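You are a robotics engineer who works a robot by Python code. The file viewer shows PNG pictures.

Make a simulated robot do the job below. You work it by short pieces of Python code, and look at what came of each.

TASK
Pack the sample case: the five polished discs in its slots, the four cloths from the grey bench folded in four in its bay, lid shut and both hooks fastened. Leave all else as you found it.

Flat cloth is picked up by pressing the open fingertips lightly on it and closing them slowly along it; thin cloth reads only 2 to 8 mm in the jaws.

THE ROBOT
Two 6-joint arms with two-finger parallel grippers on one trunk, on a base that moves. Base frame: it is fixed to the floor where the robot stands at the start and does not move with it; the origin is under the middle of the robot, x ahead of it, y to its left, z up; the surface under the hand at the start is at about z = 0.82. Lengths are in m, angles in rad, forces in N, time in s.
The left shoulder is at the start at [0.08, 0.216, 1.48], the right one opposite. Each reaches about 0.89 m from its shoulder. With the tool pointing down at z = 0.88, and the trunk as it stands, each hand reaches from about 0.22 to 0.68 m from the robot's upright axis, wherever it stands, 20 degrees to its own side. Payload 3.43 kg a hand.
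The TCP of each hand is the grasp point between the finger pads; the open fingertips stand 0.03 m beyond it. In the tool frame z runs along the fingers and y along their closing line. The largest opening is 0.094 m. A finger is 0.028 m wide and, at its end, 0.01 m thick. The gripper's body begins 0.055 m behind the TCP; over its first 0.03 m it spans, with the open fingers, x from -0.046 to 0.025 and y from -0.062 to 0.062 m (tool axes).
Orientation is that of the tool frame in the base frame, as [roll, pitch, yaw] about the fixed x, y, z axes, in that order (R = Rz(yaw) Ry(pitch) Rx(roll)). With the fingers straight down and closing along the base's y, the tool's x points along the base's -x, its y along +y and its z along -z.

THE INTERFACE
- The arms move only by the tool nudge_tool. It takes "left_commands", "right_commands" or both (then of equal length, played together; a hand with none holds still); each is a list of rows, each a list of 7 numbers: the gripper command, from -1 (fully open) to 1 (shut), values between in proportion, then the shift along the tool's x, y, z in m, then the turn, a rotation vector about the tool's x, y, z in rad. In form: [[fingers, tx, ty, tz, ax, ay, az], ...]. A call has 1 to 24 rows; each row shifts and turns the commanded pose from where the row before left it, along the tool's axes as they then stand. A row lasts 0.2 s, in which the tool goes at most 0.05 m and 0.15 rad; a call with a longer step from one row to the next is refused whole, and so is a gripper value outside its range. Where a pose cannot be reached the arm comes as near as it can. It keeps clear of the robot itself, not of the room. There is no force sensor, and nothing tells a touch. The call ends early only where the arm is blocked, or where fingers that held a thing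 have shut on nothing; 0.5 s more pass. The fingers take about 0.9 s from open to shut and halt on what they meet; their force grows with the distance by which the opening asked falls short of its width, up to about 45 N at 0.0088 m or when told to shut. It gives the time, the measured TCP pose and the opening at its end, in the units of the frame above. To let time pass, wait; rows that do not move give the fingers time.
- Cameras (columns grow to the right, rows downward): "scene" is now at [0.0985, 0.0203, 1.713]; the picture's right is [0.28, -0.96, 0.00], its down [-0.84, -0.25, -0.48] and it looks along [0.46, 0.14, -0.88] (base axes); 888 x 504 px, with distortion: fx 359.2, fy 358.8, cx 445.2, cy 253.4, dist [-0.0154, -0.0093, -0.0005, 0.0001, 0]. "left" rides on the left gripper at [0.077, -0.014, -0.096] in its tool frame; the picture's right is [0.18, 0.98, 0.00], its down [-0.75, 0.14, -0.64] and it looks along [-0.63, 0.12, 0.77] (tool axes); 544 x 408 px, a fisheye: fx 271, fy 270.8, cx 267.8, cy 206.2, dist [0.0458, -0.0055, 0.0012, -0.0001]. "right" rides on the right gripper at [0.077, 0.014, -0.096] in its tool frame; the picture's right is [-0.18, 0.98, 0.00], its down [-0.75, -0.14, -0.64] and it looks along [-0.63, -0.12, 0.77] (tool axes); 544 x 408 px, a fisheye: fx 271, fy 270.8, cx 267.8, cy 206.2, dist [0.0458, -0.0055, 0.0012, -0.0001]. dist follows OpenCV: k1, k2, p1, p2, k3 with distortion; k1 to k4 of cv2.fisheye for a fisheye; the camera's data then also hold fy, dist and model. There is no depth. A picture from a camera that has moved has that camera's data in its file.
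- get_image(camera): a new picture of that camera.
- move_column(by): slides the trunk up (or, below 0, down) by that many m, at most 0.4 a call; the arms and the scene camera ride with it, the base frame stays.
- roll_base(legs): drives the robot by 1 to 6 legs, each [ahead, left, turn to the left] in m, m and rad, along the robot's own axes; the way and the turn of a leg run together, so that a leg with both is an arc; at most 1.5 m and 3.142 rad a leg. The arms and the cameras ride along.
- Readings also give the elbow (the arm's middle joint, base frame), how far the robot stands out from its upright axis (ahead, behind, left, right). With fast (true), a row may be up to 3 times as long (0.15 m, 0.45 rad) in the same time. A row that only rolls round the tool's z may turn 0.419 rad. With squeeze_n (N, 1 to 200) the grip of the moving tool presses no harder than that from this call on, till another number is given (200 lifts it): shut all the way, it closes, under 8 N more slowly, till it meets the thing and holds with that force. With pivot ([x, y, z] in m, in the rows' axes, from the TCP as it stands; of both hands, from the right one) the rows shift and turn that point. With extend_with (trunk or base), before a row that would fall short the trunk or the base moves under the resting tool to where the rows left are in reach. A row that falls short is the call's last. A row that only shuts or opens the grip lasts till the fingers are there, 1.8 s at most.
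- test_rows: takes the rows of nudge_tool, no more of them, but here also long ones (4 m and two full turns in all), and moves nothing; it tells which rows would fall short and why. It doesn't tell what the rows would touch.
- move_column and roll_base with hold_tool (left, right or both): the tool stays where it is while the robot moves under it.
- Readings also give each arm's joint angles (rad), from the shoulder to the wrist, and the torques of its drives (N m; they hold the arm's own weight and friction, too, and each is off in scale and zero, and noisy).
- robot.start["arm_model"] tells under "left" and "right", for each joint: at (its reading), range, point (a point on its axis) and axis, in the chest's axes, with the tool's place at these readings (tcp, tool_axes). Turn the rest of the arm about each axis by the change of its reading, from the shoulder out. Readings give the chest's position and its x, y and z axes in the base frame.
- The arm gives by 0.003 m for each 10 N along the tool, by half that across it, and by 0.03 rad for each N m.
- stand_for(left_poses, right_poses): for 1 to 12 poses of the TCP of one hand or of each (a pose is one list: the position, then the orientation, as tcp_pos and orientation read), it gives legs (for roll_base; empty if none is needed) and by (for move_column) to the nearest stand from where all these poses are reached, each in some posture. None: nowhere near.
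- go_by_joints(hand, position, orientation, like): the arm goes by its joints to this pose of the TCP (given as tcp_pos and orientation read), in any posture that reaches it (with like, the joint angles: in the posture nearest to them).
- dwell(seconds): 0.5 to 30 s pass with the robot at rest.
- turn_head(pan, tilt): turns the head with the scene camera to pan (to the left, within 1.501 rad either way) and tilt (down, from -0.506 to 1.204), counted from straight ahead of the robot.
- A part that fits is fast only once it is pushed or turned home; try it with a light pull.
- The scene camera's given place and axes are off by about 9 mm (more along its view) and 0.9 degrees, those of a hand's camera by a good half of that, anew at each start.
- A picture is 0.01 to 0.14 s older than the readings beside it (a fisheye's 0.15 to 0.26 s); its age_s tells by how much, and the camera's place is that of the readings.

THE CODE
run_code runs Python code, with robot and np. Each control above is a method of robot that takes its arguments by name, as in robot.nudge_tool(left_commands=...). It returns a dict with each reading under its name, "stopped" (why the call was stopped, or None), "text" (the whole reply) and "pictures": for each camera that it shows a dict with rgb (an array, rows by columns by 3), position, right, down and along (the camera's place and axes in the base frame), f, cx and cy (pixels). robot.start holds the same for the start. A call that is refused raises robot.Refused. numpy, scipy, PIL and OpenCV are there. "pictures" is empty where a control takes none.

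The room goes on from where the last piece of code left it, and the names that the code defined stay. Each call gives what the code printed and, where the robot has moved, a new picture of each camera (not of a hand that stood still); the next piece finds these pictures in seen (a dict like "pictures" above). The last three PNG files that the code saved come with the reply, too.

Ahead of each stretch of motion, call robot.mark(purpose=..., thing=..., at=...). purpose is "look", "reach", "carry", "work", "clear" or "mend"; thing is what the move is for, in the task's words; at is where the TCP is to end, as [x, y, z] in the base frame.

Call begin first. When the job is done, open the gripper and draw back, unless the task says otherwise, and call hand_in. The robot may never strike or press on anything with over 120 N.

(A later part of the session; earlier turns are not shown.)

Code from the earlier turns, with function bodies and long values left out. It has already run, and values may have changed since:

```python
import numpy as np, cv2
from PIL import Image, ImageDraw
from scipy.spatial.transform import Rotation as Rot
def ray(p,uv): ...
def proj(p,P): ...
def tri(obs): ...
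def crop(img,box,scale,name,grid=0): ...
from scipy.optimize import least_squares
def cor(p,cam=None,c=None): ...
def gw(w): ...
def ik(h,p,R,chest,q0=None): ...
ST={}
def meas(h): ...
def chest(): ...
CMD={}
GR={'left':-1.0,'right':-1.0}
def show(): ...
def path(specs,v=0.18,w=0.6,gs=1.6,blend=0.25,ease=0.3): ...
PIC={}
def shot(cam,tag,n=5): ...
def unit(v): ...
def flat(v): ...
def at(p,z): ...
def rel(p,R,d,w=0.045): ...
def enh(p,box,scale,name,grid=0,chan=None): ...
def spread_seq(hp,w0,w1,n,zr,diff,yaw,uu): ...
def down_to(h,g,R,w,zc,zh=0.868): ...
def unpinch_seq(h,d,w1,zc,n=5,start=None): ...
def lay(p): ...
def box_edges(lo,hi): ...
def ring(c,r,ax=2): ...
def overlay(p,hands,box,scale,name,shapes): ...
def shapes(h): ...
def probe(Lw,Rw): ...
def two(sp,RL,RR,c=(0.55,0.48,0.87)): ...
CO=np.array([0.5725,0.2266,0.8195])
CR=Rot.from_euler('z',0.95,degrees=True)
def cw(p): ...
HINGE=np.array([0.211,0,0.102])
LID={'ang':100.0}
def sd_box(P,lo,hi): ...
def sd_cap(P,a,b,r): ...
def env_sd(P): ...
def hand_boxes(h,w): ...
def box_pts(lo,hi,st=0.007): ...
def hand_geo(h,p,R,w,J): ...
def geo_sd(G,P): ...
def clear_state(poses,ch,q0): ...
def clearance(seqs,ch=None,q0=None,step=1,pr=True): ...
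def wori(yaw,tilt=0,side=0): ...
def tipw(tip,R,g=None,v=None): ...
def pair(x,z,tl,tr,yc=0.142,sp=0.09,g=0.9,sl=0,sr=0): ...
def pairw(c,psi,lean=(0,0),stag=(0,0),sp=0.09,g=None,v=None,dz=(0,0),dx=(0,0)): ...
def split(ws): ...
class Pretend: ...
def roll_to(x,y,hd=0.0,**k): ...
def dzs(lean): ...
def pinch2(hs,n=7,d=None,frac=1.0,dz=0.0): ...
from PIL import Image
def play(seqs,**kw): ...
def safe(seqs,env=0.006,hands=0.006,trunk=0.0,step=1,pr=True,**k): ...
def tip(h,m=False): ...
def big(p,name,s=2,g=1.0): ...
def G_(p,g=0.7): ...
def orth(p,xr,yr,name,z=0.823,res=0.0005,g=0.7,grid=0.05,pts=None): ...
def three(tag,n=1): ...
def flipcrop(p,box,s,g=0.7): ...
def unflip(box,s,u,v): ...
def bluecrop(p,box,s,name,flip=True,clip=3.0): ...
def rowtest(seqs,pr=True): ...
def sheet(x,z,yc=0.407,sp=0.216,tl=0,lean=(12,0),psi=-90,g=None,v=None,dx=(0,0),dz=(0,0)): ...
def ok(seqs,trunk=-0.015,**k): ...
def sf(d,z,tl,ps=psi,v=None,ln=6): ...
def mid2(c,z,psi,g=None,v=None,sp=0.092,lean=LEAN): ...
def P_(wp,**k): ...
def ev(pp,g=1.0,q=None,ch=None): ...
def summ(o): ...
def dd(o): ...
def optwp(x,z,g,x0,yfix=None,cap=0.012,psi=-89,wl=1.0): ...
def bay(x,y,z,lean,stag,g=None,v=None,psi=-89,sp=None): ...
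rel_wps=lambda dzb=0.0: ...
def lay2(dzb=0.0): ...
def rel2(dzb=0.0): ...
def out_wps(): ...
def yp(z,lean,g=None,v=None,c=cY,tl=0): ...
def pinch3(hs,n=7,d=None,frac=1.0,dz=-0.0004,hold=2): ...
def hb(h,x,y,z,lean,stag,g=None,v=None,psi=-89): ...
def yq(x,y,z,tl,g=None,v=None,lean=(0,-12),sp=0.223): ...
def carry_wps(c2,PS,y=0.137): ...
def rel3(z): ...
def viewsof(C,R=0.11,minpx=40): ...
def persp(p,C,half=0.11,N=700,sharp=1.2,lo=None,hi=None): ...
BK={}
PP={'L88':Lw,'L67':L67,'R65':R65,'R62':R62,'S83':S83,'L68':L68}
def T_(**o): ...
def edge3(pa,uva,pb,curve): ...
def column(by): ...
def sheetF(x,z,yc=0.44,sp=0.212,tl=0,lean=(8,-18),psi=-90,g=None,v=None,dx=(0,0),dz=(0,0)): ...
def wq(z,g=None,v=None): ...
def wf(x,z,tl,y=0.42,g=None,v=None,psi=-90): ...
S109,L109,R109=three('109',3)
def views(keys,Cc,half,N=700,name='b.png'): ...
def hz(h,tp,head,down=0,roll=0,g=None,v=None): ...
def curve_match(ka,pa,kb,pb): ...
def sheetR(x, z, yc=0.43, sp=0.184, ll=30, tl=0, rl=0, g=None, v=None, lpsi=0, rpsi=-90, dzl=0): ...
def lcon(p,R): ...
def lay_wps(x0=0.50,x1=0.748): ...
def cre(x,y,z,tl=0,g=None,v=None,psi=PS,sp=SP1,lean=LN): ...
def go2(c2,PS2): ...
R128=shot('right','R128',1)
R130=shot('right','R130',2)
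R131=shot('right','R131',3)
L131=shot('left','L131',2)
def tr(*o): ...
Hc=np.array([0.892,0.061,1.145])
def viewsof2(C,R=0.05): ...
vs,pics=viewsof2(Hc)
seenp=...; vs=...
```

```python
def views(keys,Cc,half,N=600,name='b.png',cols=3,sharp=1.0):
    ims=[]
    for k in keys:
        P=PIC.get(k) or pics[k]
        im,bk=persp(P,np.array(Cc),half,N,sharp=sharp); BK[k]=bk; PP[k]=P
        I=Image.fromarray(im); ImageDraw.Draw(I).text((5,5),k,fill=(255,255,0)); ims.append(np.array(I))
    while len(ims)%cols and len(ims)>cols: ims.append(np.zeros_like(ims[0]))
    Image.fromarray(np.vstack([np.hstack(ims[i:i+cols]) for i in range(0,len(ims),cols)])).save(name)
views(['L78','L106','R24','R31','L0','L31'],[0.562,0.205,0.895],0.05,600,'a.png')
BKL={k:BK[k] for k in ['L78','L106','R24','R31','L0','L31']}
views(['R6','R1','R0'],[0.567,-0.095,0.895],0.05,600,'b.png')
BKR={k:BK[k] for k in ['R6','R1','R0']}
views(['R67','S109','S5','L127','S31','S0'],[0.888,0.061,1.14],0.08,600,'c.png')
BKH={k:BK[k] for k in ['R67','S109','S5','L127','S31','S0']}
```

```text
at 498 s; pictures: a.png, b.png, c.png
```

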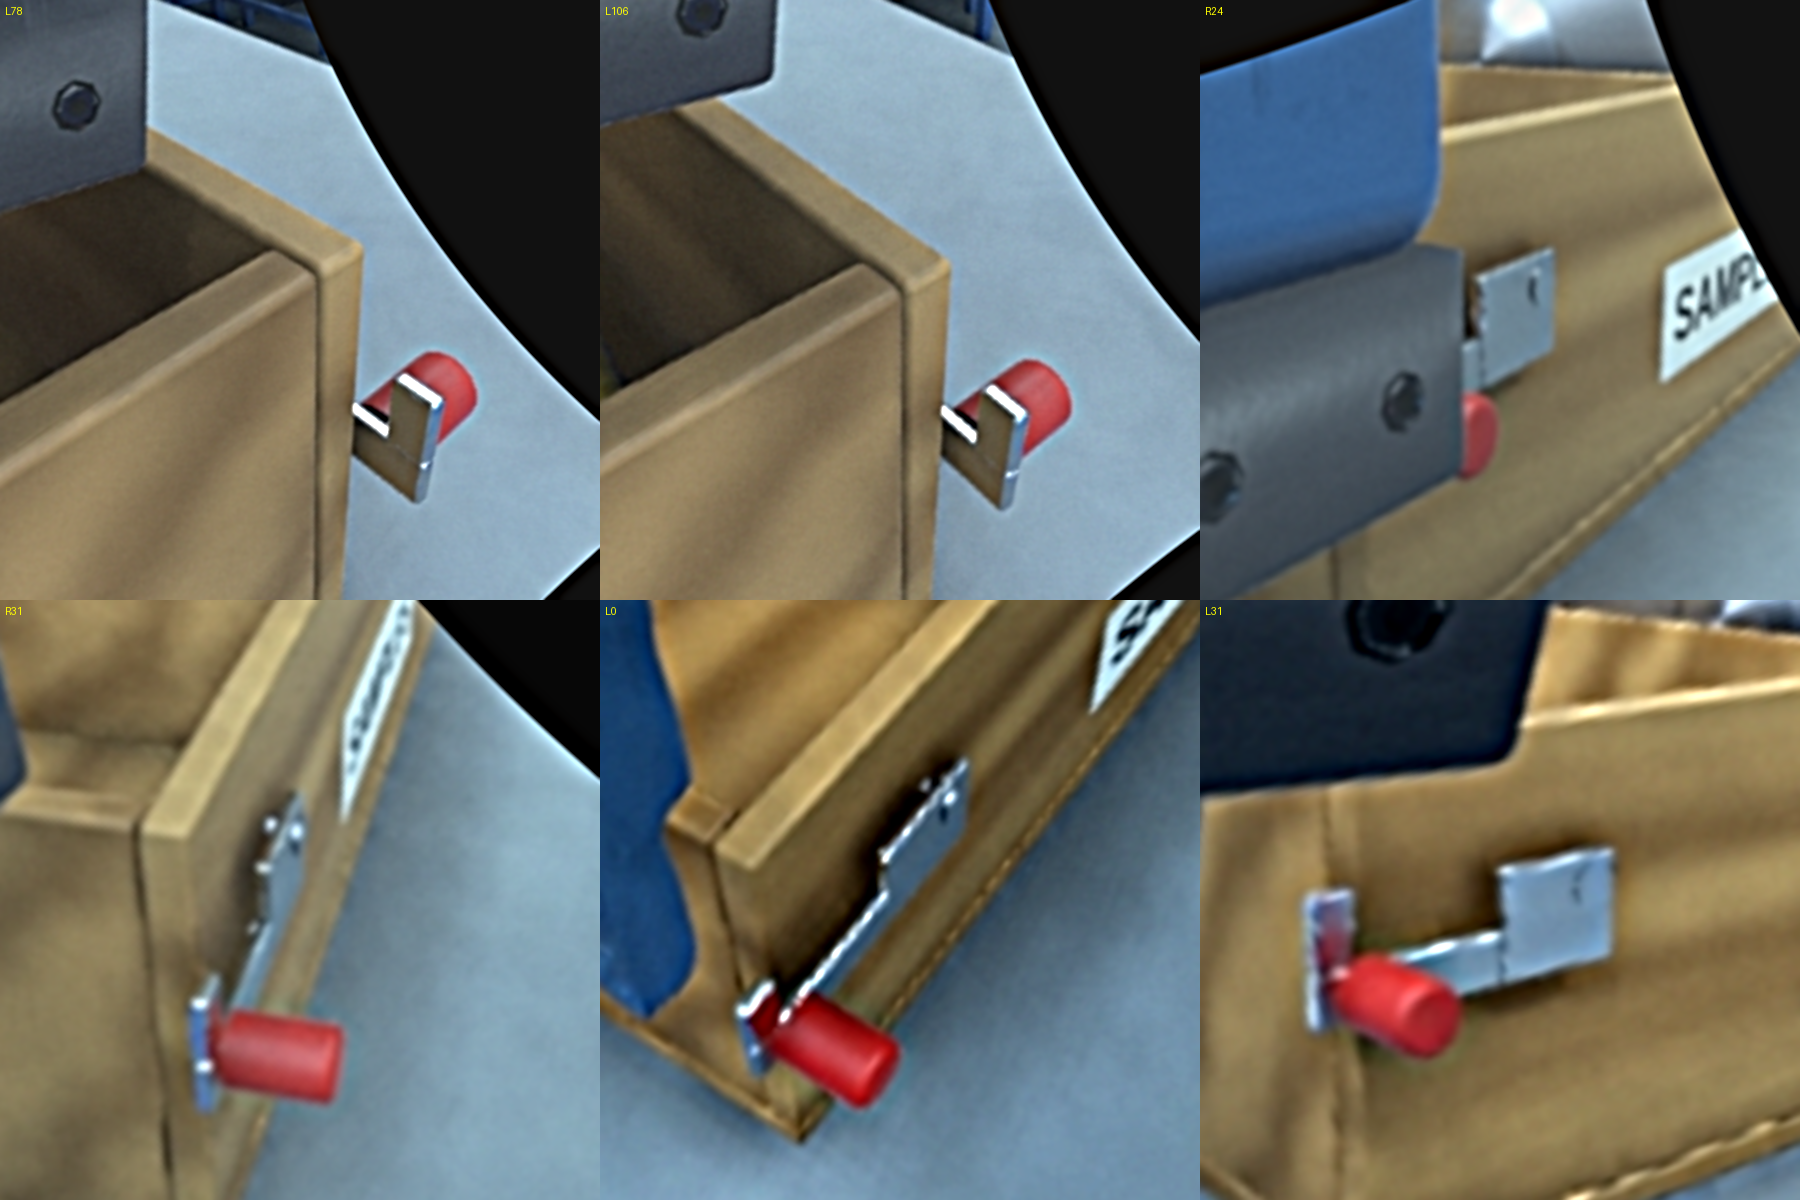

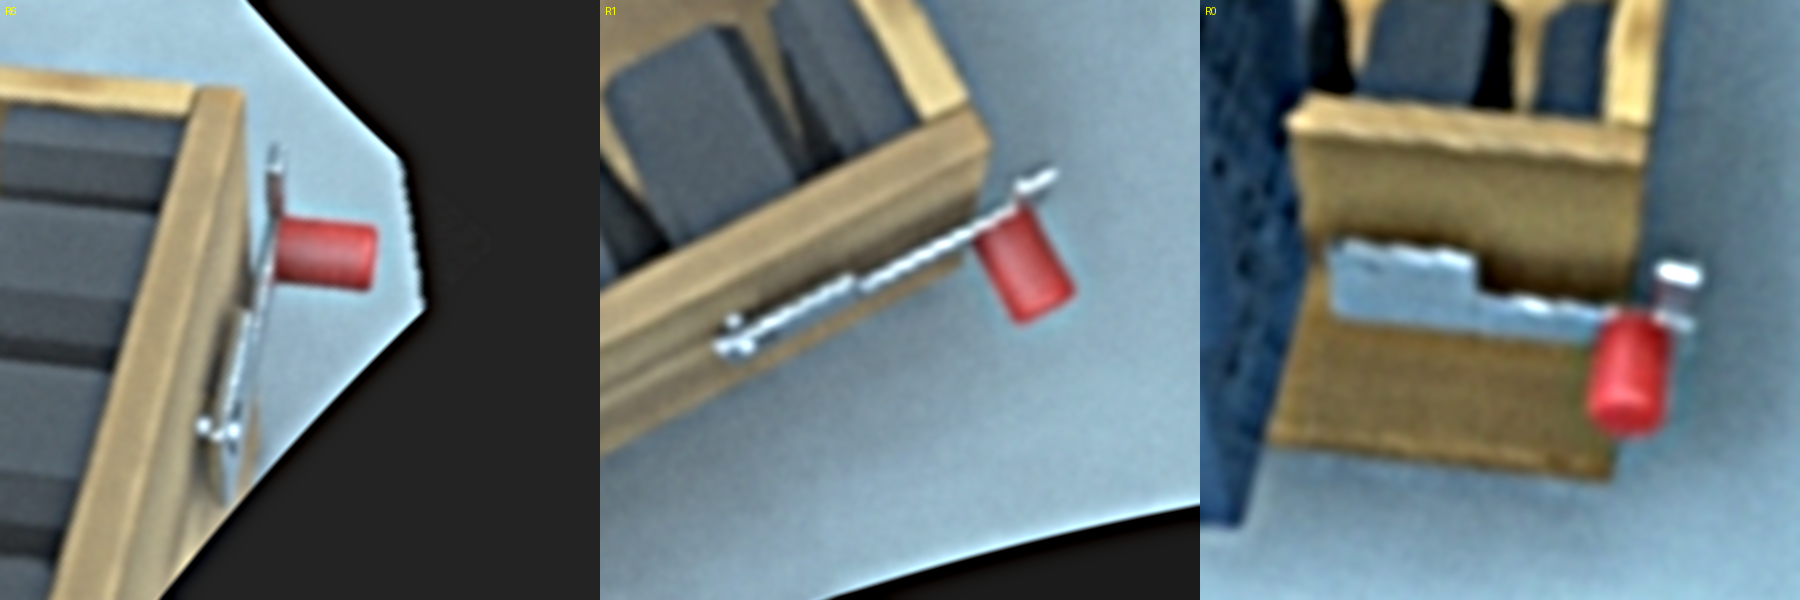

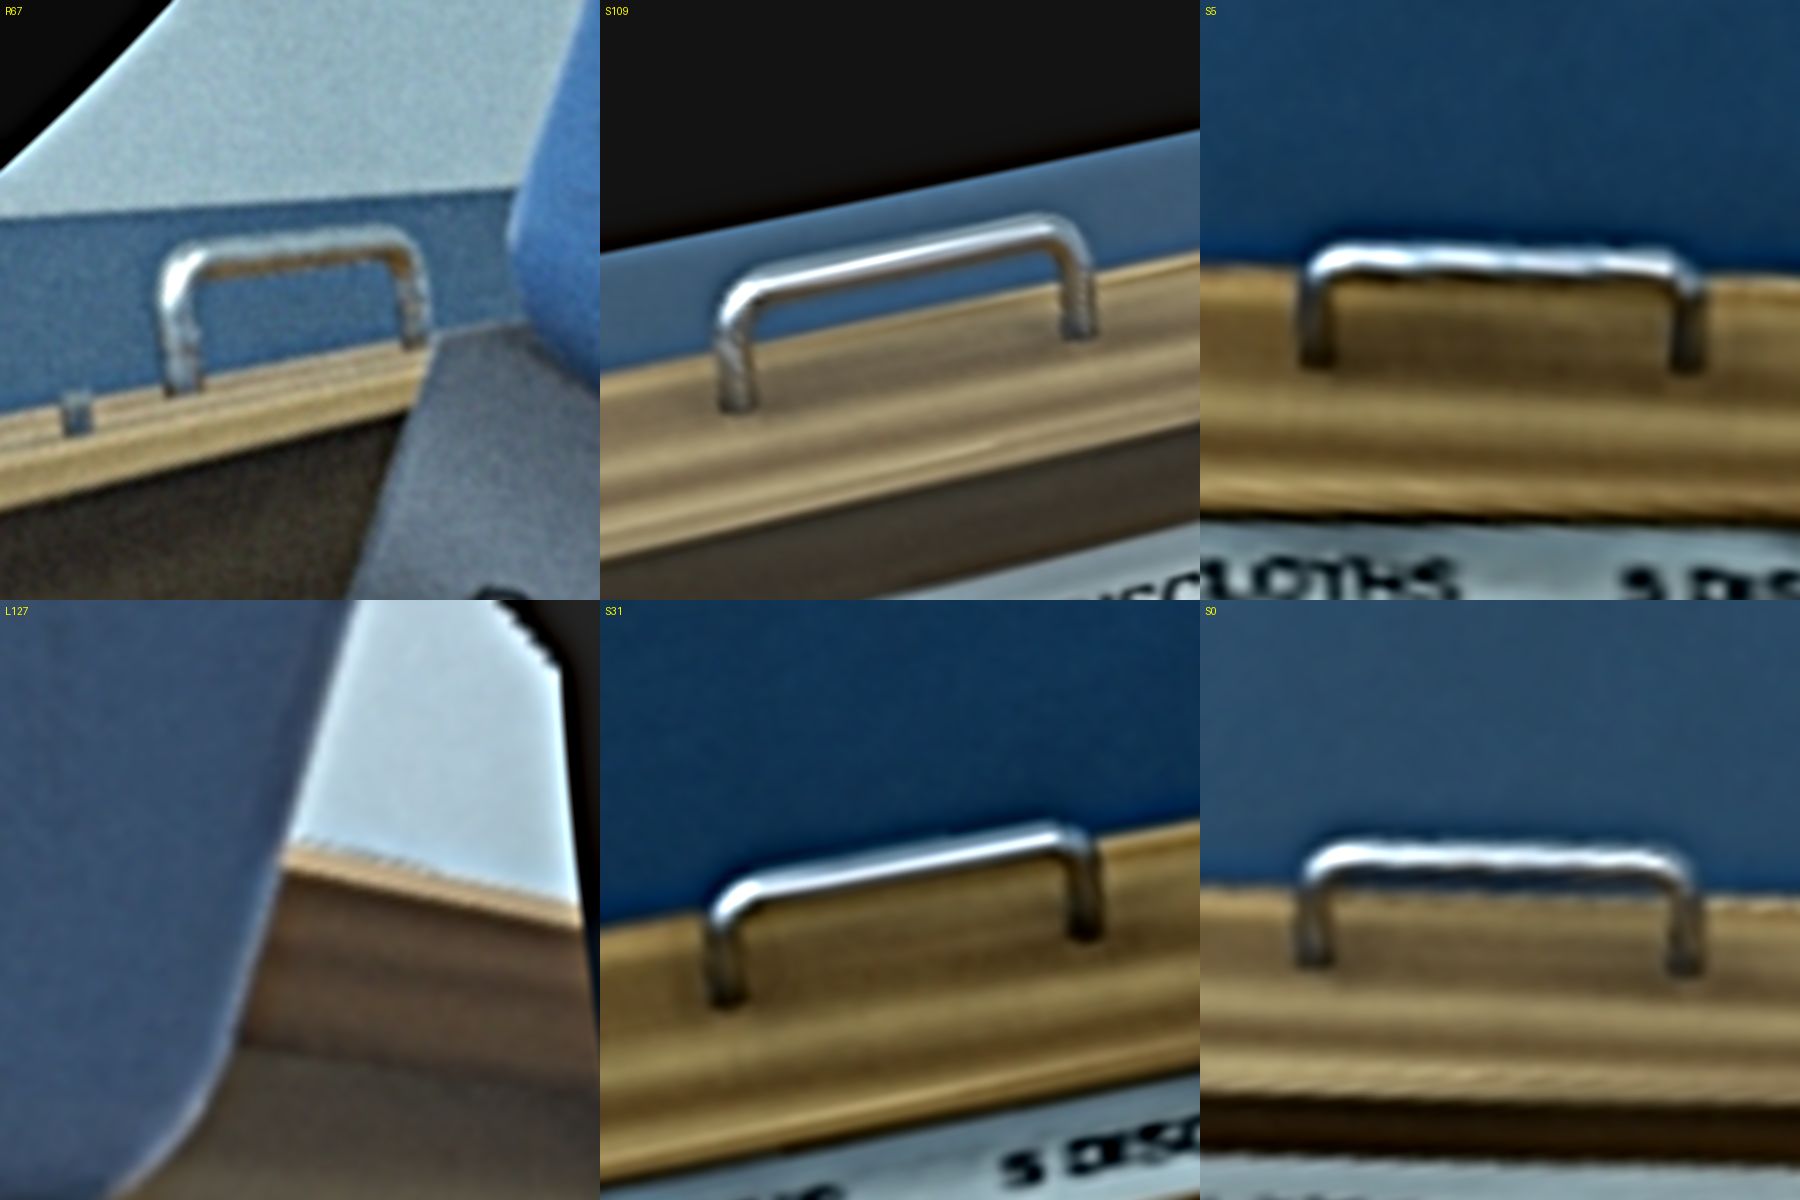

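```python
def TT(B,**o):
    X,e=tri([(cor(PIC.get(k) or pics[k]),B[k](*uv)) for k,uv in o.items()]); return np.round(X,4),np.round(np.abs(e).max(),1),np.round(CR.inv().apply(X-CO),4)
print('L pivot',TT(BKL,L31=(386,283),L0=(351,203),R31=(297,234),R24=(339,290)))
print('L knob end',TT(BKL,L31=(233,422),L0=(280,478),R31=(335,466),L78=(444,385)))
print('L plate top inner',TT(BKL,L31=(412,249),L0=(366,160),R31=(301,193),R24=(351,250)))
print('L plate step',TT(BKL,L31=(301,268),L0=(284,252),R31=(264,264),R24=(280,277)))
print('L bill top outer',TT(BKL,L31=(110,293),L0=(143,415),R31=(200,400),L78=(440,400)))
print('L bill bottom outer',TT(BKL,L31=(112,431),L0=(160,472),R31=(208,509),L78=(422,500)))
print('L case corner',TT(BKL,L0=(152,272),R31=(188,237),L78=(362,246),L106=(350,263)))
print('R knob end',TT(BKR,R6=(374,258),R1=(447,307),R0=(427,412)))
print('R pivot',TT(BKR,R6=(234,432),R1=(146,347)))
print('R case corner',TT(BKR,R6=(243,90),R1=(391,145),R0=(445,162)))
print('R bill top',TT(BKR,R6=(274,150),R1=(455,172),R0=(500,270)))
print('H base L',TT(BKH,R67=(183,390),S109=(138,405),S5=(117,362),S31=(127,398),S0=(115,362)))
print('H base R',TT(BKH,R67=(418,347),S109=(479,332),S5=(487,368),S31=(485,335),S0=(485,369)))
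def plane_view(p,X0,yr,zr,res=0.0002,g=0.7):
    ys=np.arange(yr[1],yr[0],-res); zs=np.arange(zr[1],zr[0],-res); Y,Z=np.meshgrid(ys,zs)
    P=cw(np.c_[np.full(Y.size,X0),Y.ravel(),Z.ravel()]); uv=proj(cor(p),P).astype(np.float32)
    im=Image.fromarray(cv2.remap(G_(p,g)['rgb'],uv[:,0].reshape(Y.shape),uv[:,1].reshape(Y.shape),cv2.INTER_CUBIC)); d=ImageDraw.Draw(im)
    for y in np.arange(np.ceil(yr[0]*100)/100,yr[1],0.01):
        u=(yr[1]-y)/res; d.text((u-10,2),'%d'%round(y*1000),fill=(255,255,0))
        for z in np.arange(np.ceil(zr[0]*100)/100,zr[1],0.01):
            v=(zr[1]-z)/res; d.line([(u-2,v),(u+2,v)],fill=(255,255,0)); d.line([(u,v-2),(u,v+2)],fill=(255,255,0)); d.text((2,v-5),'%d'%round(z*1000),fill=(255,255,0))
    return np.array(im)
Image.fromarray(np.vstack([np.hstack([plane_view(pics[k],-0.005,(-0.08,0.03),(0.04,0.11)) for k in ('L31','L0','R31')]),np.hstack([plane_view(pics[k],-0.005,(-0.373,-0.263),(0.04,0.11))[:,:550] for k in ('R0','S109','S0')])])).save('a.png')
```

```text
L pivot (array([0.5685, 0.1805, 0.891 ]), np.float64(1.4), array([-0.0047, -0.046 ,  0.0715]))
L knob end (array([0.5497, 0.228 , 0.882 ]), np.float64(1.5), array([-0.0228,  0.0018,  0.0625]))
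L plate top inner (array([0.5693, 0.1744, 0.8966]), np.float64(1.2), array([-0.0041, -0.0521,  0.0771]))
L plate step (array([0.5693, 0.1996, 0.8972]), np.float64(0.8), array([-0.0037, -0.027 ,  0.0777]))
L bill top outer (array([0.5677, 0.2382, 0.9006]), np.float64(3.5), array([-0.0046,  0.0117,  0.0811]))
L bill bottom outer (array([0.5678, 0.238 , 0.8778]), np.float64(1.3), array([-0.0045,  0.0115,  0.0583]))
L case corner (array([0.5722, 0.227 , 0.9216]), np.float64(4.8), array([-0.0003,  0.0004,  0.1021]))
R knob end (array([ 0.5563, -0.1184,  0.8818]), np.float64(0.5), array([-0.0219, -0.3447,  0.0623]))
R pivot (array([ 0.5724, -0.0685,  0.8926]), np.float64(0.9), array([-0.005 , -0.2951,  0.0731]))
R case corner (array([ 0.579 , -0.1164,  0.9203]), np.float64(1.2), array([ 0.0008, -0.343 ,  0.1008]))
R bill top (array([ 0.5756, -0.1276,  0.8977]), np.float64(1.7), array([-0.0027, -0.3542,  0.0782]))
H base L (array([0.8817, 0.1103, 1.1219]), np.float64(1.3), array([ 0.3073, -0.1214,  0.3024]))
H base R (array([0.8836, 0.0104, 1.1215]), np.float64(0.8), array([ 0.3075, -0.2214,  0.302 ]))
at 498 s; pictures: a.png
```

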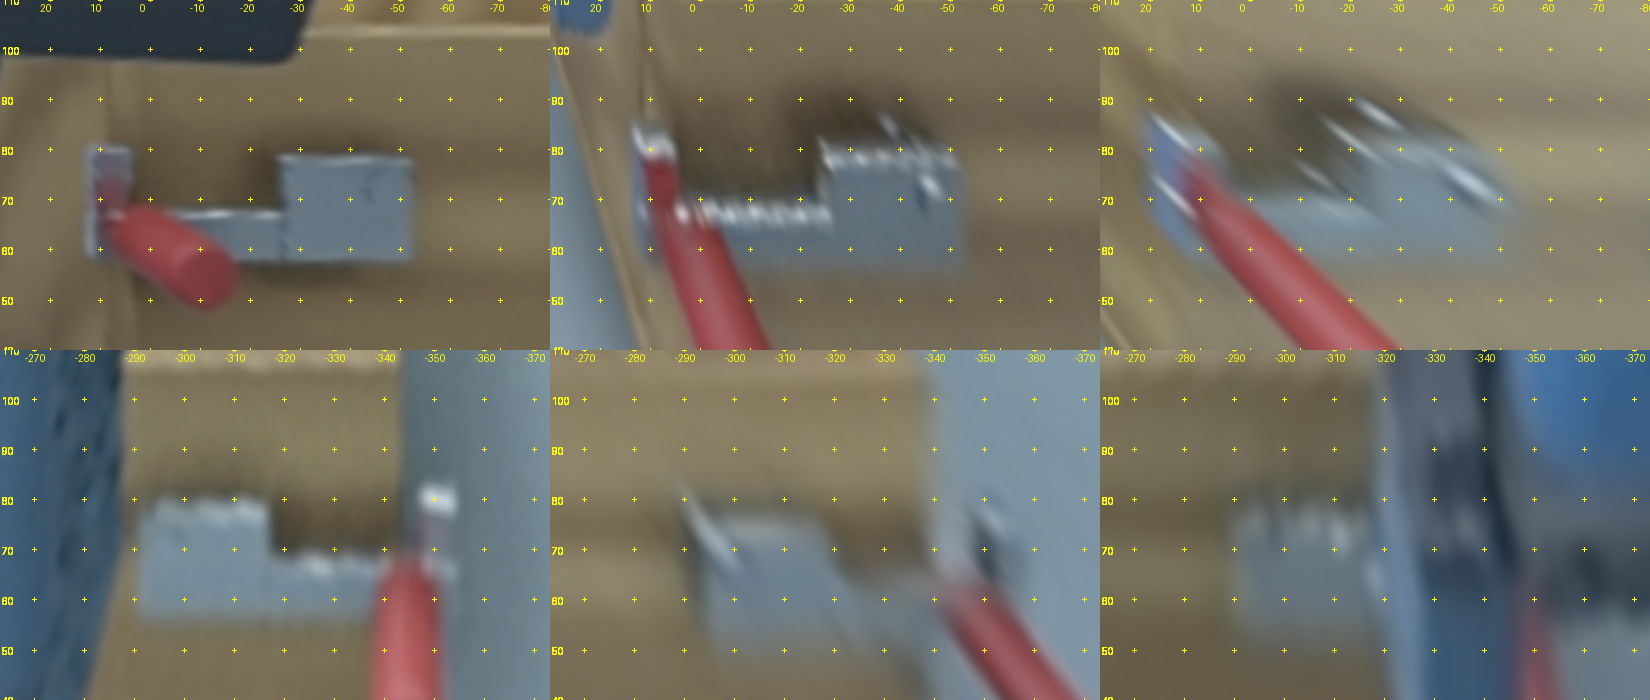

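```python
def lidw(L,th): return cw(HINGE+Rot.from_euler('y',th,degrees=True).apply(L))
def lidl(P,th): return Rot.from_euler('y',th,degrees=True).inv().apply(CR.inv().apply(np.array(P)-CO)-HINGE)
for th in (100,101):
    print(th,[np.round(lidl(P,th),4) for P in ([0.8817,0.1103,1.1219],[0.824,0.232,1.130],[0.827,-0.111,1.133],[0.925,0.233,1.114],[0.93,-0.110,1.115],[0.892,0.061,1.151],[0.837,0.1845,1.133])])
Lb=np.array([-0.243,-0.1714,0.060]); TH0=100.0
def hpose(th,tilt,back=0.0,g=None,v=None,depth=0.016,Lb_=None):
    B=lidw(Lb if Lb_ is None else Lb_,th); R=hb('right',0,0,0,0,tilt,psi=-89.05)[1]
    return (B-R.apply([0,0,0.03-depth+back]),R,g,v)
def tiltof(th,a=5,b=85): return a+(b-a)*(TH0-th)/TH0
ch=chest(); q=np.array(ST['right_joint angles'])
for th in range(100,-1,-10):
    p,R,_,_=hpose(th,tiltof(th)); q,e,J=ik('right',p,R,ch,q); print(th,np.round(p,3),round(e,4),np.round(q,2),np.round(J[3],2))
wr=[hb('right',0.69,0.10,1.06,0,14,psi=-89,g=gw(0.025)),hb('right',0.77,0.08,1.17,0,18,psi=-89,g=gw(0.04)),hb('right',0.85,0.064,1.198,0,10,psi=-89,g=gw(0.04)),hpose(100,5,0.048,g=gw(0.04),v=0.08)]
s=path({'right':wr},v=0.2,w=0.6,blend=0.45); print(ok(s))
```

```text
100 [array([-0.2141, -0.1214,  0.06  ]), array([-0.2124,  0.0012,  0.0037]), array([-0.2149, -0.3418,  0.0006]), array([-0.2142,  0.0006,  0.106 ]), array([-0.215 , -0.3425,  0.1051]), array([-0.2444, -0.1709,  0.0643]), array([-0.2174, -0.0465,  0.0152])]
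101 [array([-0.2151, -0.1214,  0.0562]), array([-0.2124,  0.0012,  0.    ]), array([-0.2148, -0.3418, -0.0032]), array([-0.216 ,  0.0006,  0.1022]), array([-0.2168, -0.3425,  0.1014]), array([-0.2455, -0.1709,  0.06  ]), array([-0.2177, -0.0465,  0.0114])]
100 [0.886 0.06  1.164] 0.0 [ 0.08  0.98  0.    0.91  0.01 -1.8   1.48] [0.56 0.09 1.31]
90 [0.843 0.06  1.178] 0.0 [ 0.09  0.75  0.    1.38  0.03 -1.91  1.47] [0.51 0.09 1.24]
80 [0.798 0.059 1.184] 0.0 [ 0.11  0.57  0.    1.71  0.05 -1.92  1.47] [0.46 0.09 1.19]
70 [0.753 0.058 1.183] 0.0 [ 0.13  0.4   0.    1.98  0.07 -1.87  1.46] [0.41 0.09 1.16]
60 [0.708 0.057 1.173] 0.0 [ 0.16  0.2   0.    2.19  0.11 -1.75  1.45] [0.34 0.09 1.13]
50 [0.666 0.057 1.156] 0.0 [ 0.19 -0.02  0.    2.32  0.15 -1.53  1.41] [0.27 0.11 1.12]
40 [0.628 0.056 1.132] 0.0 [ 0.25 -0.25  0.    2.38  0.22 -1.23  1.33] [0.18 0.12 1.12]
30 [0.594 0.056 1.102] 0.0 [ 0.32 -0.45  0.    2.34  0.38 -0.89  1.16] [0.12 0.15 1.14]
20 [0.565 0.055 1.066] 0.0 [ 0.4  -0.58  0.    2.22  0.75 -0.6   0.75] [0.08 0.18 1.16]
10 [0.544 0.055 1.026] 0.0 [ 0.5  -0.63  0.    2.02  1.42 -0.52  0.05] [0.08 0.2  1.16]
0 [0.529 0.054 0.983] 0.0 [ 0.59 -0.59  0.    1.77  1.96 -0.67 -0.54] [0.09 0.21 1.16]
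n=14 left:joint 0.358 J5@0; left:env 0.090 tipB-hookL@0; right:ik -0.014 @8; right:joint 0.000 J5@5; right:env 0.031 tipB-handle@13; hands 0.111 l.plug-r.cam@0
UNSAFE [('right:ik', np.float64(-0.014), '', 8), ('right:joint', np.float64(0.0), 'J5', 5)]
right hand would fall short: row 6, 7, 8, 9 (row 6: joint 5 at its end (1 is at the shoulder); short by 0.009 m and 0.0 rad; another posture of the arm reaches the last pose; with extend_with the robot looks for a place from which the rows are in reach)
False
at 498 s; pictures: scene
```

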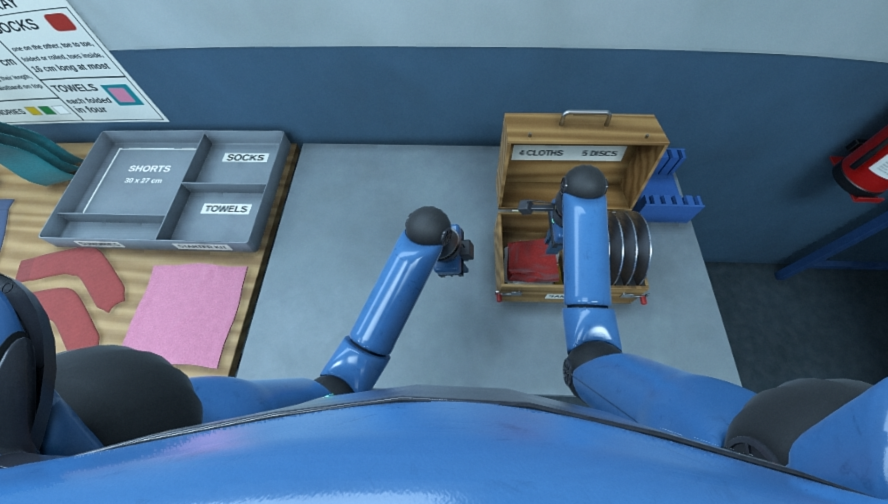

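```python
def tiltof(th): return float(np.interp(th,[0,20,50,100],[68,64,52,14]))
q=np.array(ST['right_joint angles'])
for th in range(100,-1,-10):
    p,R,_,_=hpose(th,tiltof(th)); q,e,J=ik('right',p,R,ch,q); print(th,np.round(p,3),round(e,4),np.round(q,2),np.round(J[3],2))
wr=[hb('right',0.70,0.105,1.05,0,18,psi=-89,g=gw(0.025)),hb('right',0.785,0.08,1.16,0,27,psi=-89,g=gw(0.036)),hb('right',0.853,0.065,1.19,0,19,psi=-89,g=gw(0.036)),hpose(100,14,0.04,g=gw(0.036),v=0.08)]
s=path({'right':wr},v=0.2,w=0.6,blend=0.45); assert ok(s)
robot.mark(purpose='reach',thing='lid handle',at=[float(a) for a in hpose(100,14)[0]])
play(s); show()
S132=shot('scene','S132',5); R132=shot('right','R132',3); L132=shot('left','L132',2)
big(R132,'a.png',2,0.75)
crop(G_(S132,0.7),(480,190,670,315),6,'c.png')
```

```text
100 [0.884 0.06  1.164] 0.0 [ 0.08  0.85  0.    1.15  0.03 -1.75  1.48] [0.53 0.09 1.27]
90 [0.841 0.06  1.178] 0.0 [ 0.1   0.66  0.    1.53  0.04 -1.81  1.47] [0.49 0.09 1.22]
80 [0.796 0.059 1.183] 0.0 [ 0.11  0.49  0.    1.82  0.07 -1.8   1.47] [0.44 0.09 1.18]
70 [0.751 0.058 1.182] 0.0 [ 0.14  0.31  0.    2.05  0.09 -1.73  1.46] [0.38 0.09 1.15]
60 [0.707 0.057 1.172] 0.0 [ 0.17  0.12  0.    2.23  0.13 -1.58  1.44] [0.31 0.1  1.12]
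50 [0.665 0.057 1.155] 0.0 [ 0.21 -0.1   0.    2.34  0.18 -1.34  1.39] [0.24 0.11 1.11]
40 [0.627 0.056 1.131] 0.0 [ 0.25 -0.28  0.    2.37  0.25 -1.14  1.31] [0.17 0.13 1.12]
30 [0.594 0.056 1.102] 0.0 [ 0.31 -0.45  0.    2.35  0.36 -0.91  1.17] [0.12 0.15 1.14]
20 [0.566 0.055 1.067] 0.0 [ 0.38 -0.56  0.    2.26  0.58 -0.7   0.92] [0.09 0.17 1.15]
10 [0.545 0.055 1.028] 0.0 [ 0.46 -0.62  0.    2.15  0.84 -0.59  0.62] [0.07 0.19 1.16]
0 [0.53  0.054 0.987] 0.0 [ 0.52 -0.63  0.    2.    1.16 -0.55  0.25] [0.08 0.2  1.16]
n=13 left:joint 0.358 J5@0; left:env 0.090 tipB-hookL@0; right:joint 0.079 J5@8; right:env 0.023 tipB-handle@12; hands 0.111 l.plug-r.cam@0
left tcp [0.5962 0.3273 0.9994] err mm [ 1.4 -0.4  0.9] rot [-0.004  0.003  0.002] w 0.0161 q [-0.461, 0.038, 0.0, 1.89, 0.157, -1.653, -1.075] tq [0.29, 10.61, 0.28, 7.52, 0.18, 0.38, -0.07]
right tcp [0.8739 0.0599 1.2038] err mm [-0.6 -0.3  1. ] rot [ 0.004  0.002 -0.004] w 0.0343 q [0.086, 0.864, 0.0, 1.248, 0.03, -1.871, 1.482] tq [0.02, 21.84, 1.46, 5.64, 0.07, 0.08, 0.07]
clock 501.0 base [0.1554, 0.3319, -0.003] chest [0.1574, 0.3275, 1.4784] stopped None
at 501 s; pictures: scene, right, a.png, c.png
```

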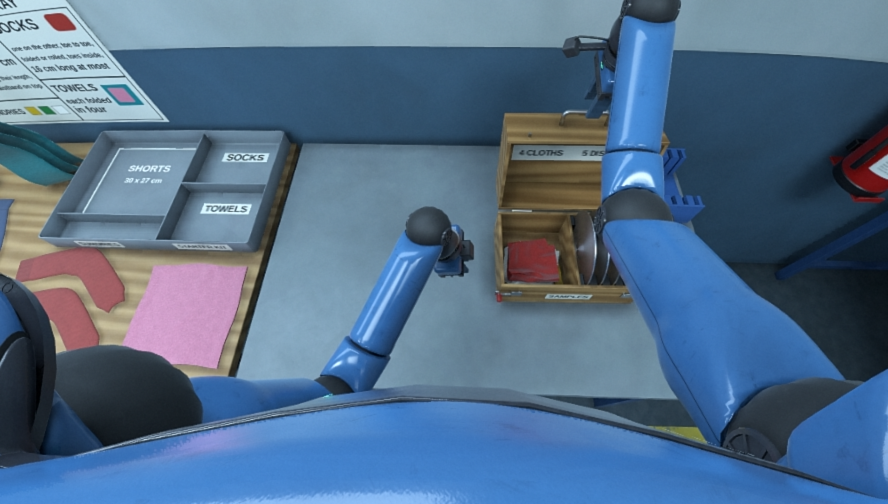

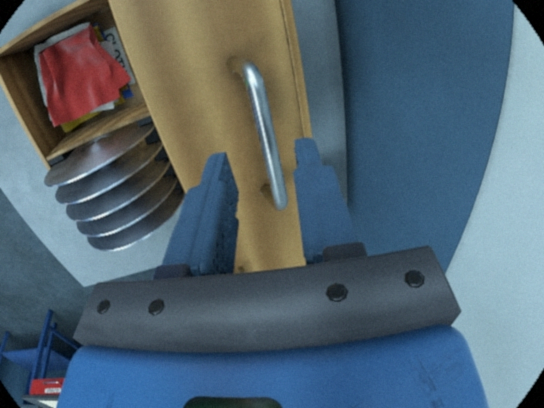

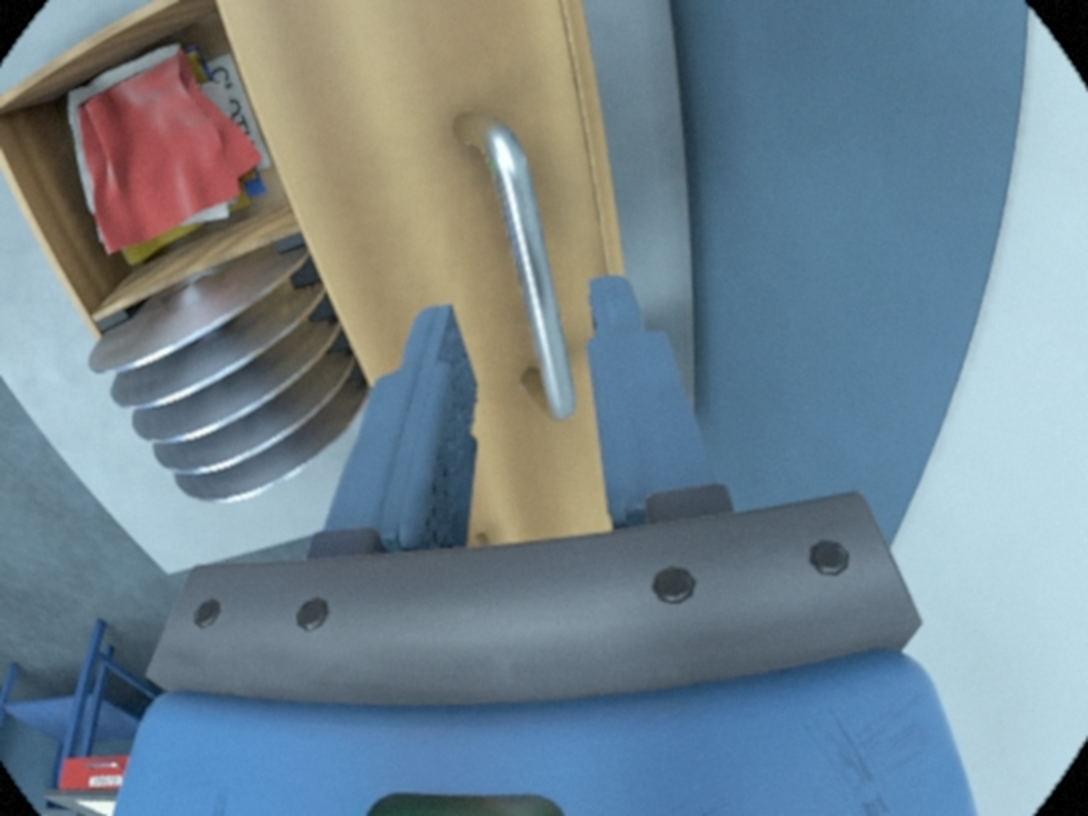

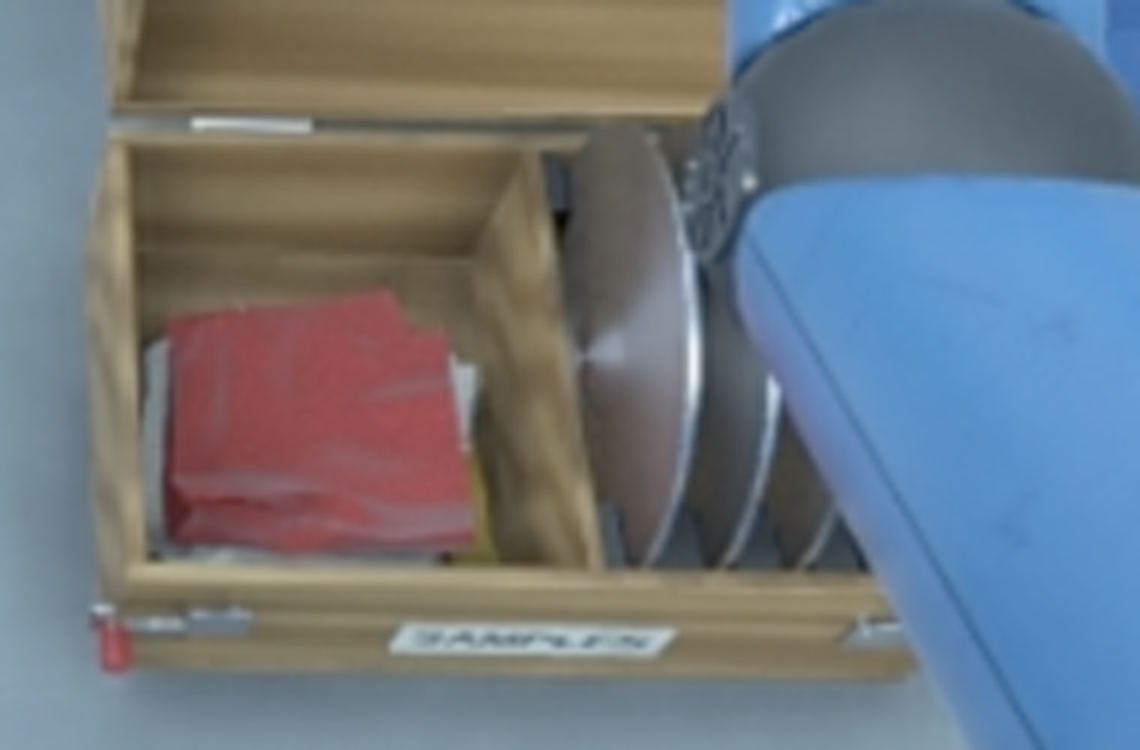

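```python
q=cor(R132)
def tr2(*o):
    X,e=tri([(cor(p),uv) for p,uv in o]); return X,np.round(np.abs(e).max(),1)
bl=tr2((R132,(472/2-.25,131/2-.25)),(pics['R67'],BKH['R67'](183,390)),(S109,BKH['S109'](138,405)),(pics['S5'],BKH['S5'](117,362)))
br=tr2((R132,(533/2-.25,378/2-.25)),(pics['R67'],BKH['R67'](418,347)),(S109,BKH['S109'](479,332)),(pics['S5'],BKH['S5'](487,368)))
print(bl,br,lidl(bl[0],100),lidl(br[0],100))
# bar: line along case y; fit x,z from centre-line pixels
obs=[(R132,(515/2-.25,195/2-.25)),(R132,(537/2-.25,290/2-.25)),(R132,(556/2-.25,380/2-.25)),(pics['R67'],BKH['R67'](240,253)),(pics['R67'],BKH['R67'](370,243)),(S109,BKH['S109'](200,280)),(S109,BKH['S109'](400,238))]
ey=CR.apply([0,1,0])
def res(x):
    P=cw([x[0],-0.1714,x[1]]); o=[]
    for p,uv in obs:
        c=cor(p); d=ray(c,uv)[0]; n=unit(np.cross(d,ey)); o.append((P-c['position'])@n/np.linalg.norm(P-c['position'])*p['f'])
    return o
f=least_squares(res,[0.31,0.335]); Bw=cw([f.x[0],-0.1714,f.x[1]]); print(Bw,np.round(f.fun,2),lidl(Bw,100),lidw(Lb,100))
p,R=meas('right'); print('in tool',R.inv().apply(Bw-p))
views(['L131','L132','L106','L130'],cw(HINGE+[0,0,0]),0.04,450,'b.png',cols=4)
```

```text
(array([0.883 , 0.1093, 1.1214]), np.float64(2.0)) (array([0.8846, 0.0097, 1.1213]), np.float64(0.6)) [-0.2138 -0.1224  0.0614] [-0.2137 -0.2221  0.0612]
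[0.8883 0.0604 1.1531] [ 0.04 -0.26  0.12 -0.57 -0.02  0.66  0.35] [-0.2458 -0.1714  0.0602] [0.8876 0.0604 1.1504]
in tool [0.0001 0.0018 0.0526]
at 501 s; pictures: b.png
```

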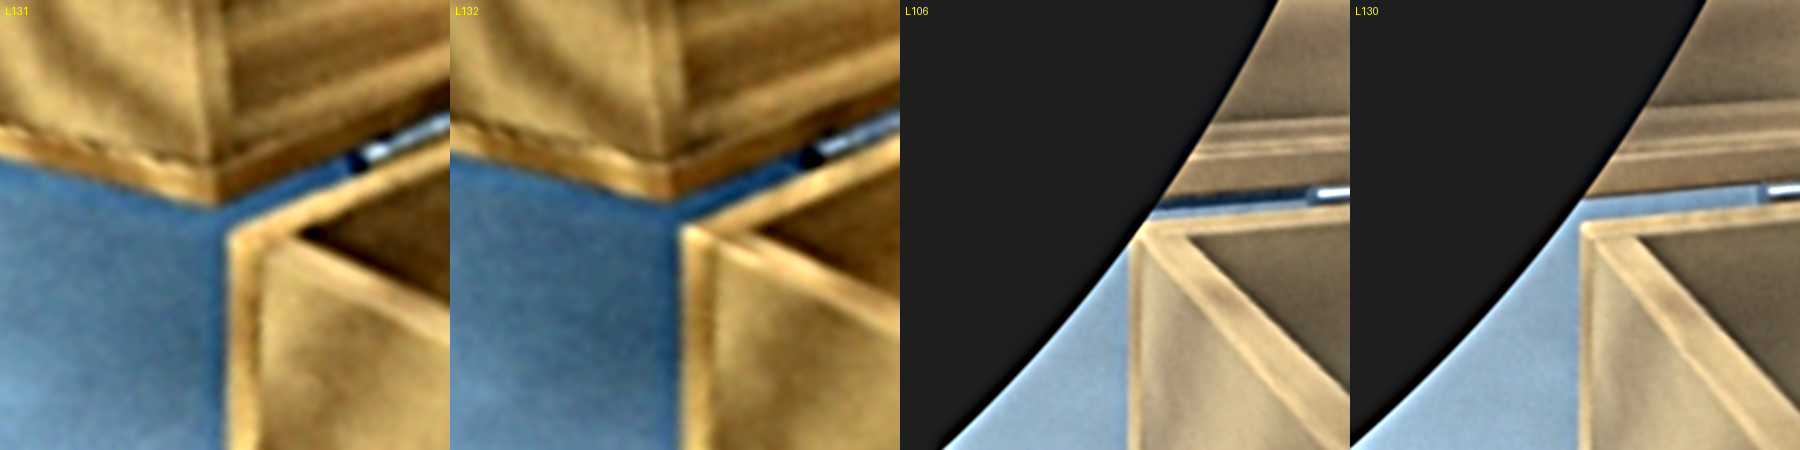

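```python
def Lbof(th): 
    t=th/100; return np.array([-0.243*(1-t)-0.2458*t,-0.1714,0.059*(1-t)+0.0602*t])
def hp(th,back=0.0,g=None,v=None): return hpose(th,tiltof(th),back,g,v,Lb_=Lbof(th))
LID['handle']=False
s=path({'right':[hp(100,0.0,g=gw(0.024),v=0.06)]},v=0.06,blend=0.3); assert ok(s)
play(s)
p,R=CMD['right']
r=play({'right':[(p,R,1.0)]},squeeze_n=15); show()
R133=shot('right','R133',1)
```

```text
n=5 left:joint 0.358 J5@0; left:env 0.090 tipB-hookL@0; right:joint 0.152 J5@0; right:env 0.011 tipB-lid@4; hands 0.207 l.fore-r.upper@4
left tcp [0.5966 0.3273 0.9993] err mm [ 1.8 -0.4  0.8] rot [-0.004  0.003  0.002] w 0.0161 q [-0.461, 0.038, 0.0, 1.89, 0.157, -1.653, -1.075] tq [0.2, 10.35, 0.19, 7.61, 0.16, 0.42, -0.05]
right tcp [0.8852 0.0598 1.1674] err mm [ 0.3 -0.6  0.7] rot [ 0.003 -0.005 -0.004] w 0.0097 q [0.084, 0.848, 0.0, 1.155, 0.03, -1.756, 1.48] tq [-0.09, 21.19, 0.9, 5.01, 0.02, -0.53, 0.11]
clock 504.0 base [0.1555, 0.3319, -0.003] chest [0.1579, 0.3275, 1.4784] stopped None
at 504 s; pictures: scene, right
```

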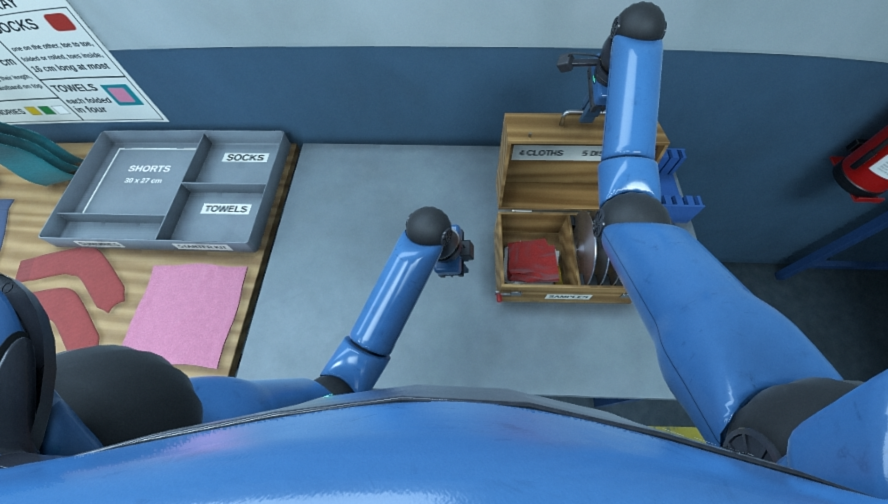

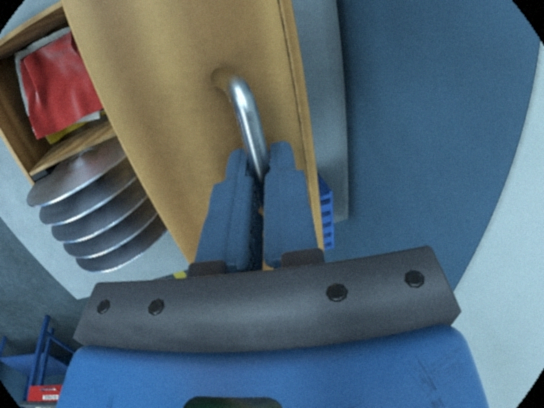

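```python
q={h:np.array(ST[h+'_joint angles']) for h in CMD}; worst={}
for th in range(100,-1,-5):
    LID['ang']=th; p,R,_,_=hp(th)
    o,q=clear_state({'left':(CMD['left'][0],CMD['left'][1],GR['left']),'right':(p,R,gw(0.01))},chest(),q)
    for k,v in o.items():
        if k not in worst or v[0]<worst[k][0]: worst[k]=(round(v[0],3),str(v[1]),th)
print(worst); LID['ang']=100
s=path({'right':[hp(th,v=(0.07 if th>=95 else 0.13)) for th in np.arange(97.5,39,-2.5)]},v=0.13,w=0.6,blend=0.3)
assert 'every row is in reach' in rowtest(s)
robot.mark(purpose='work',thing='lid',at=[float(a) for a in hp(0)[0]])
play(s); show(); LID['ang']=40
S134=shot('scene','S134',1); R134=shot('right','R134',1); L134=shot('left','L134',1)
big(L134,'a.png',2,0.75)
```

```text
{'left:ik': (1, '', 100), 'left:joint': (np.float64(0.357), 'J5', 100), 'left:env': (np.float64(0.072), 'plug-lid', 15), 'left:table': (np.float64(0.165), 'finB', 100), 'left:trunk': (np.float64(0.063), 'fore', 100), 'right:ik': (1, '', 100), 'right:joint': (np.float64(0.185), 'J5', 85), 'right:env': (np.float64(0.011), 'tipA-lid', 0), 'right:table': (np.float64(0.14), 'body', 0), 'right:trunk': (np.float64(0.021), 'fore', 5), 'hands': (np.float64(0.169), 'l.plug-r.cam', 30)}
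left tcp [0.596  0.327  0.9997] err mm [ 1.2 -0.7  1.2] rot [-0.004  0.003  0.   ] w 0.0161 q [-0.461, 0.04, 0.0, 1.89, 0.157, -1.653, -1.075] tq [0.18, 10.0, 0.23, 7.6, 0.13, 0.47, -0.07]
right tcp [0.6248 0.0557 1.1328] err mm [-1.2 -0.4  1. ] rot [ 0.    -0.007 -0.002] w 0.0097 q [0.255, -0.29, 0.0, 2.381, 0.251, -1.136, 1.309] tq [-1.05, 3.56, 0.82, 5.9, 0.77, 0.66, 0.24]
clock 507.0 base [0.1554, 0.3318, -0.003] chest [0.157, 0.3271, 1.4784] stopped None
at 507 s; pictures: scene, right, a.png
```

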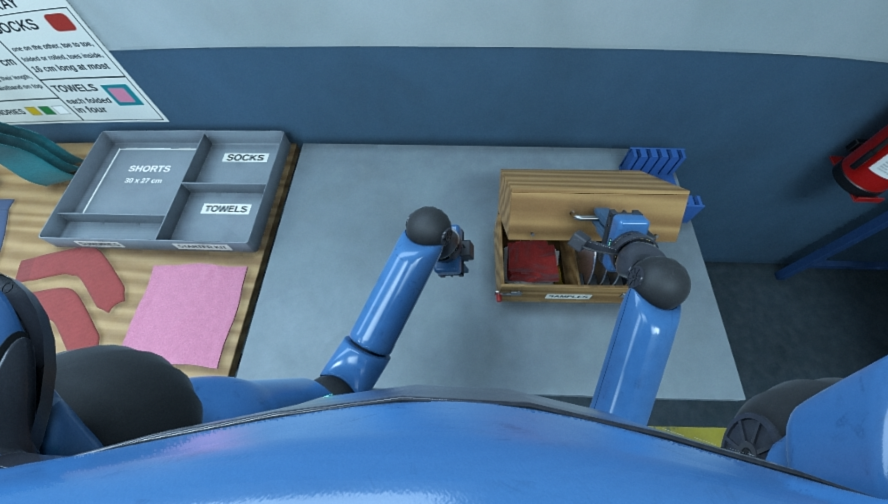

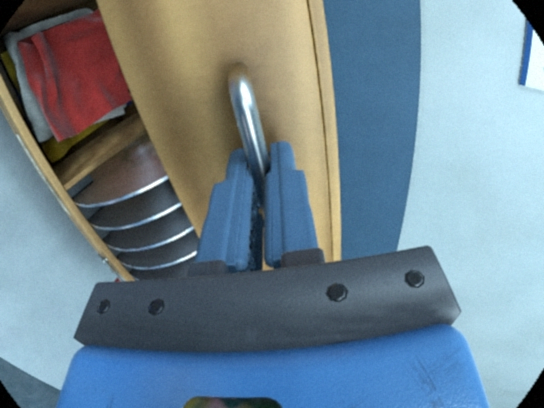

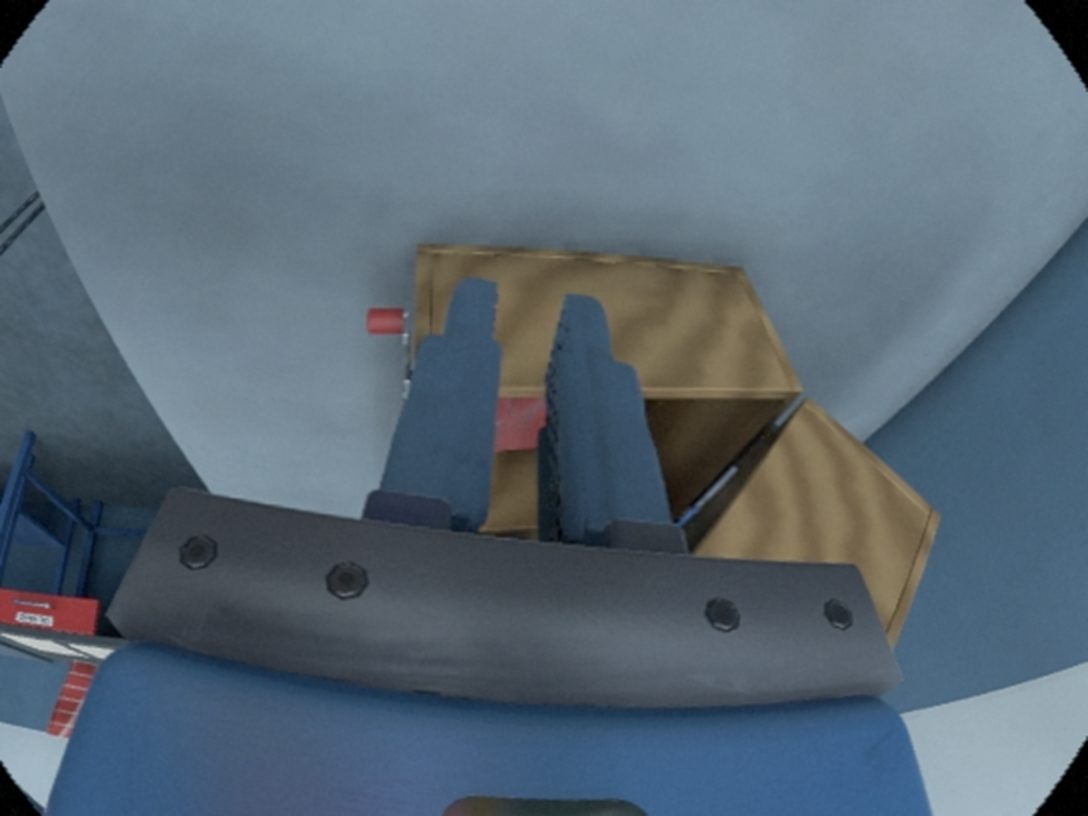

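```python
s=path({'right':[hp(th,v=(0.12 if th>10 else 0.07 if th>4 else 0.03)) for th in list(np.arange(37.5,2,-2.5))+[0.5]]},v=0.12,w=0.6,blend=0.3)
assert 'every row is in reach' in rowtest(s)
play(s); show(); LID['ang']=0
S135=shot('scene','S135',3); R135=shot('right','R135',2); L135=shot('left','L135',2)
big(L135,'a.png',2,0.75); big(R135,'b.png',2,0.75)
```

```text
Traceback (most recent call last):
  File "code207", line 2, in <module>
    assert 'every row is in reach' in rowtest(s)
           ^^^^^^^^^^^^^^^^^^^^^^^^^^^^^^^^^^^^^
AssertionError
at 507 s; pictures: scene
```

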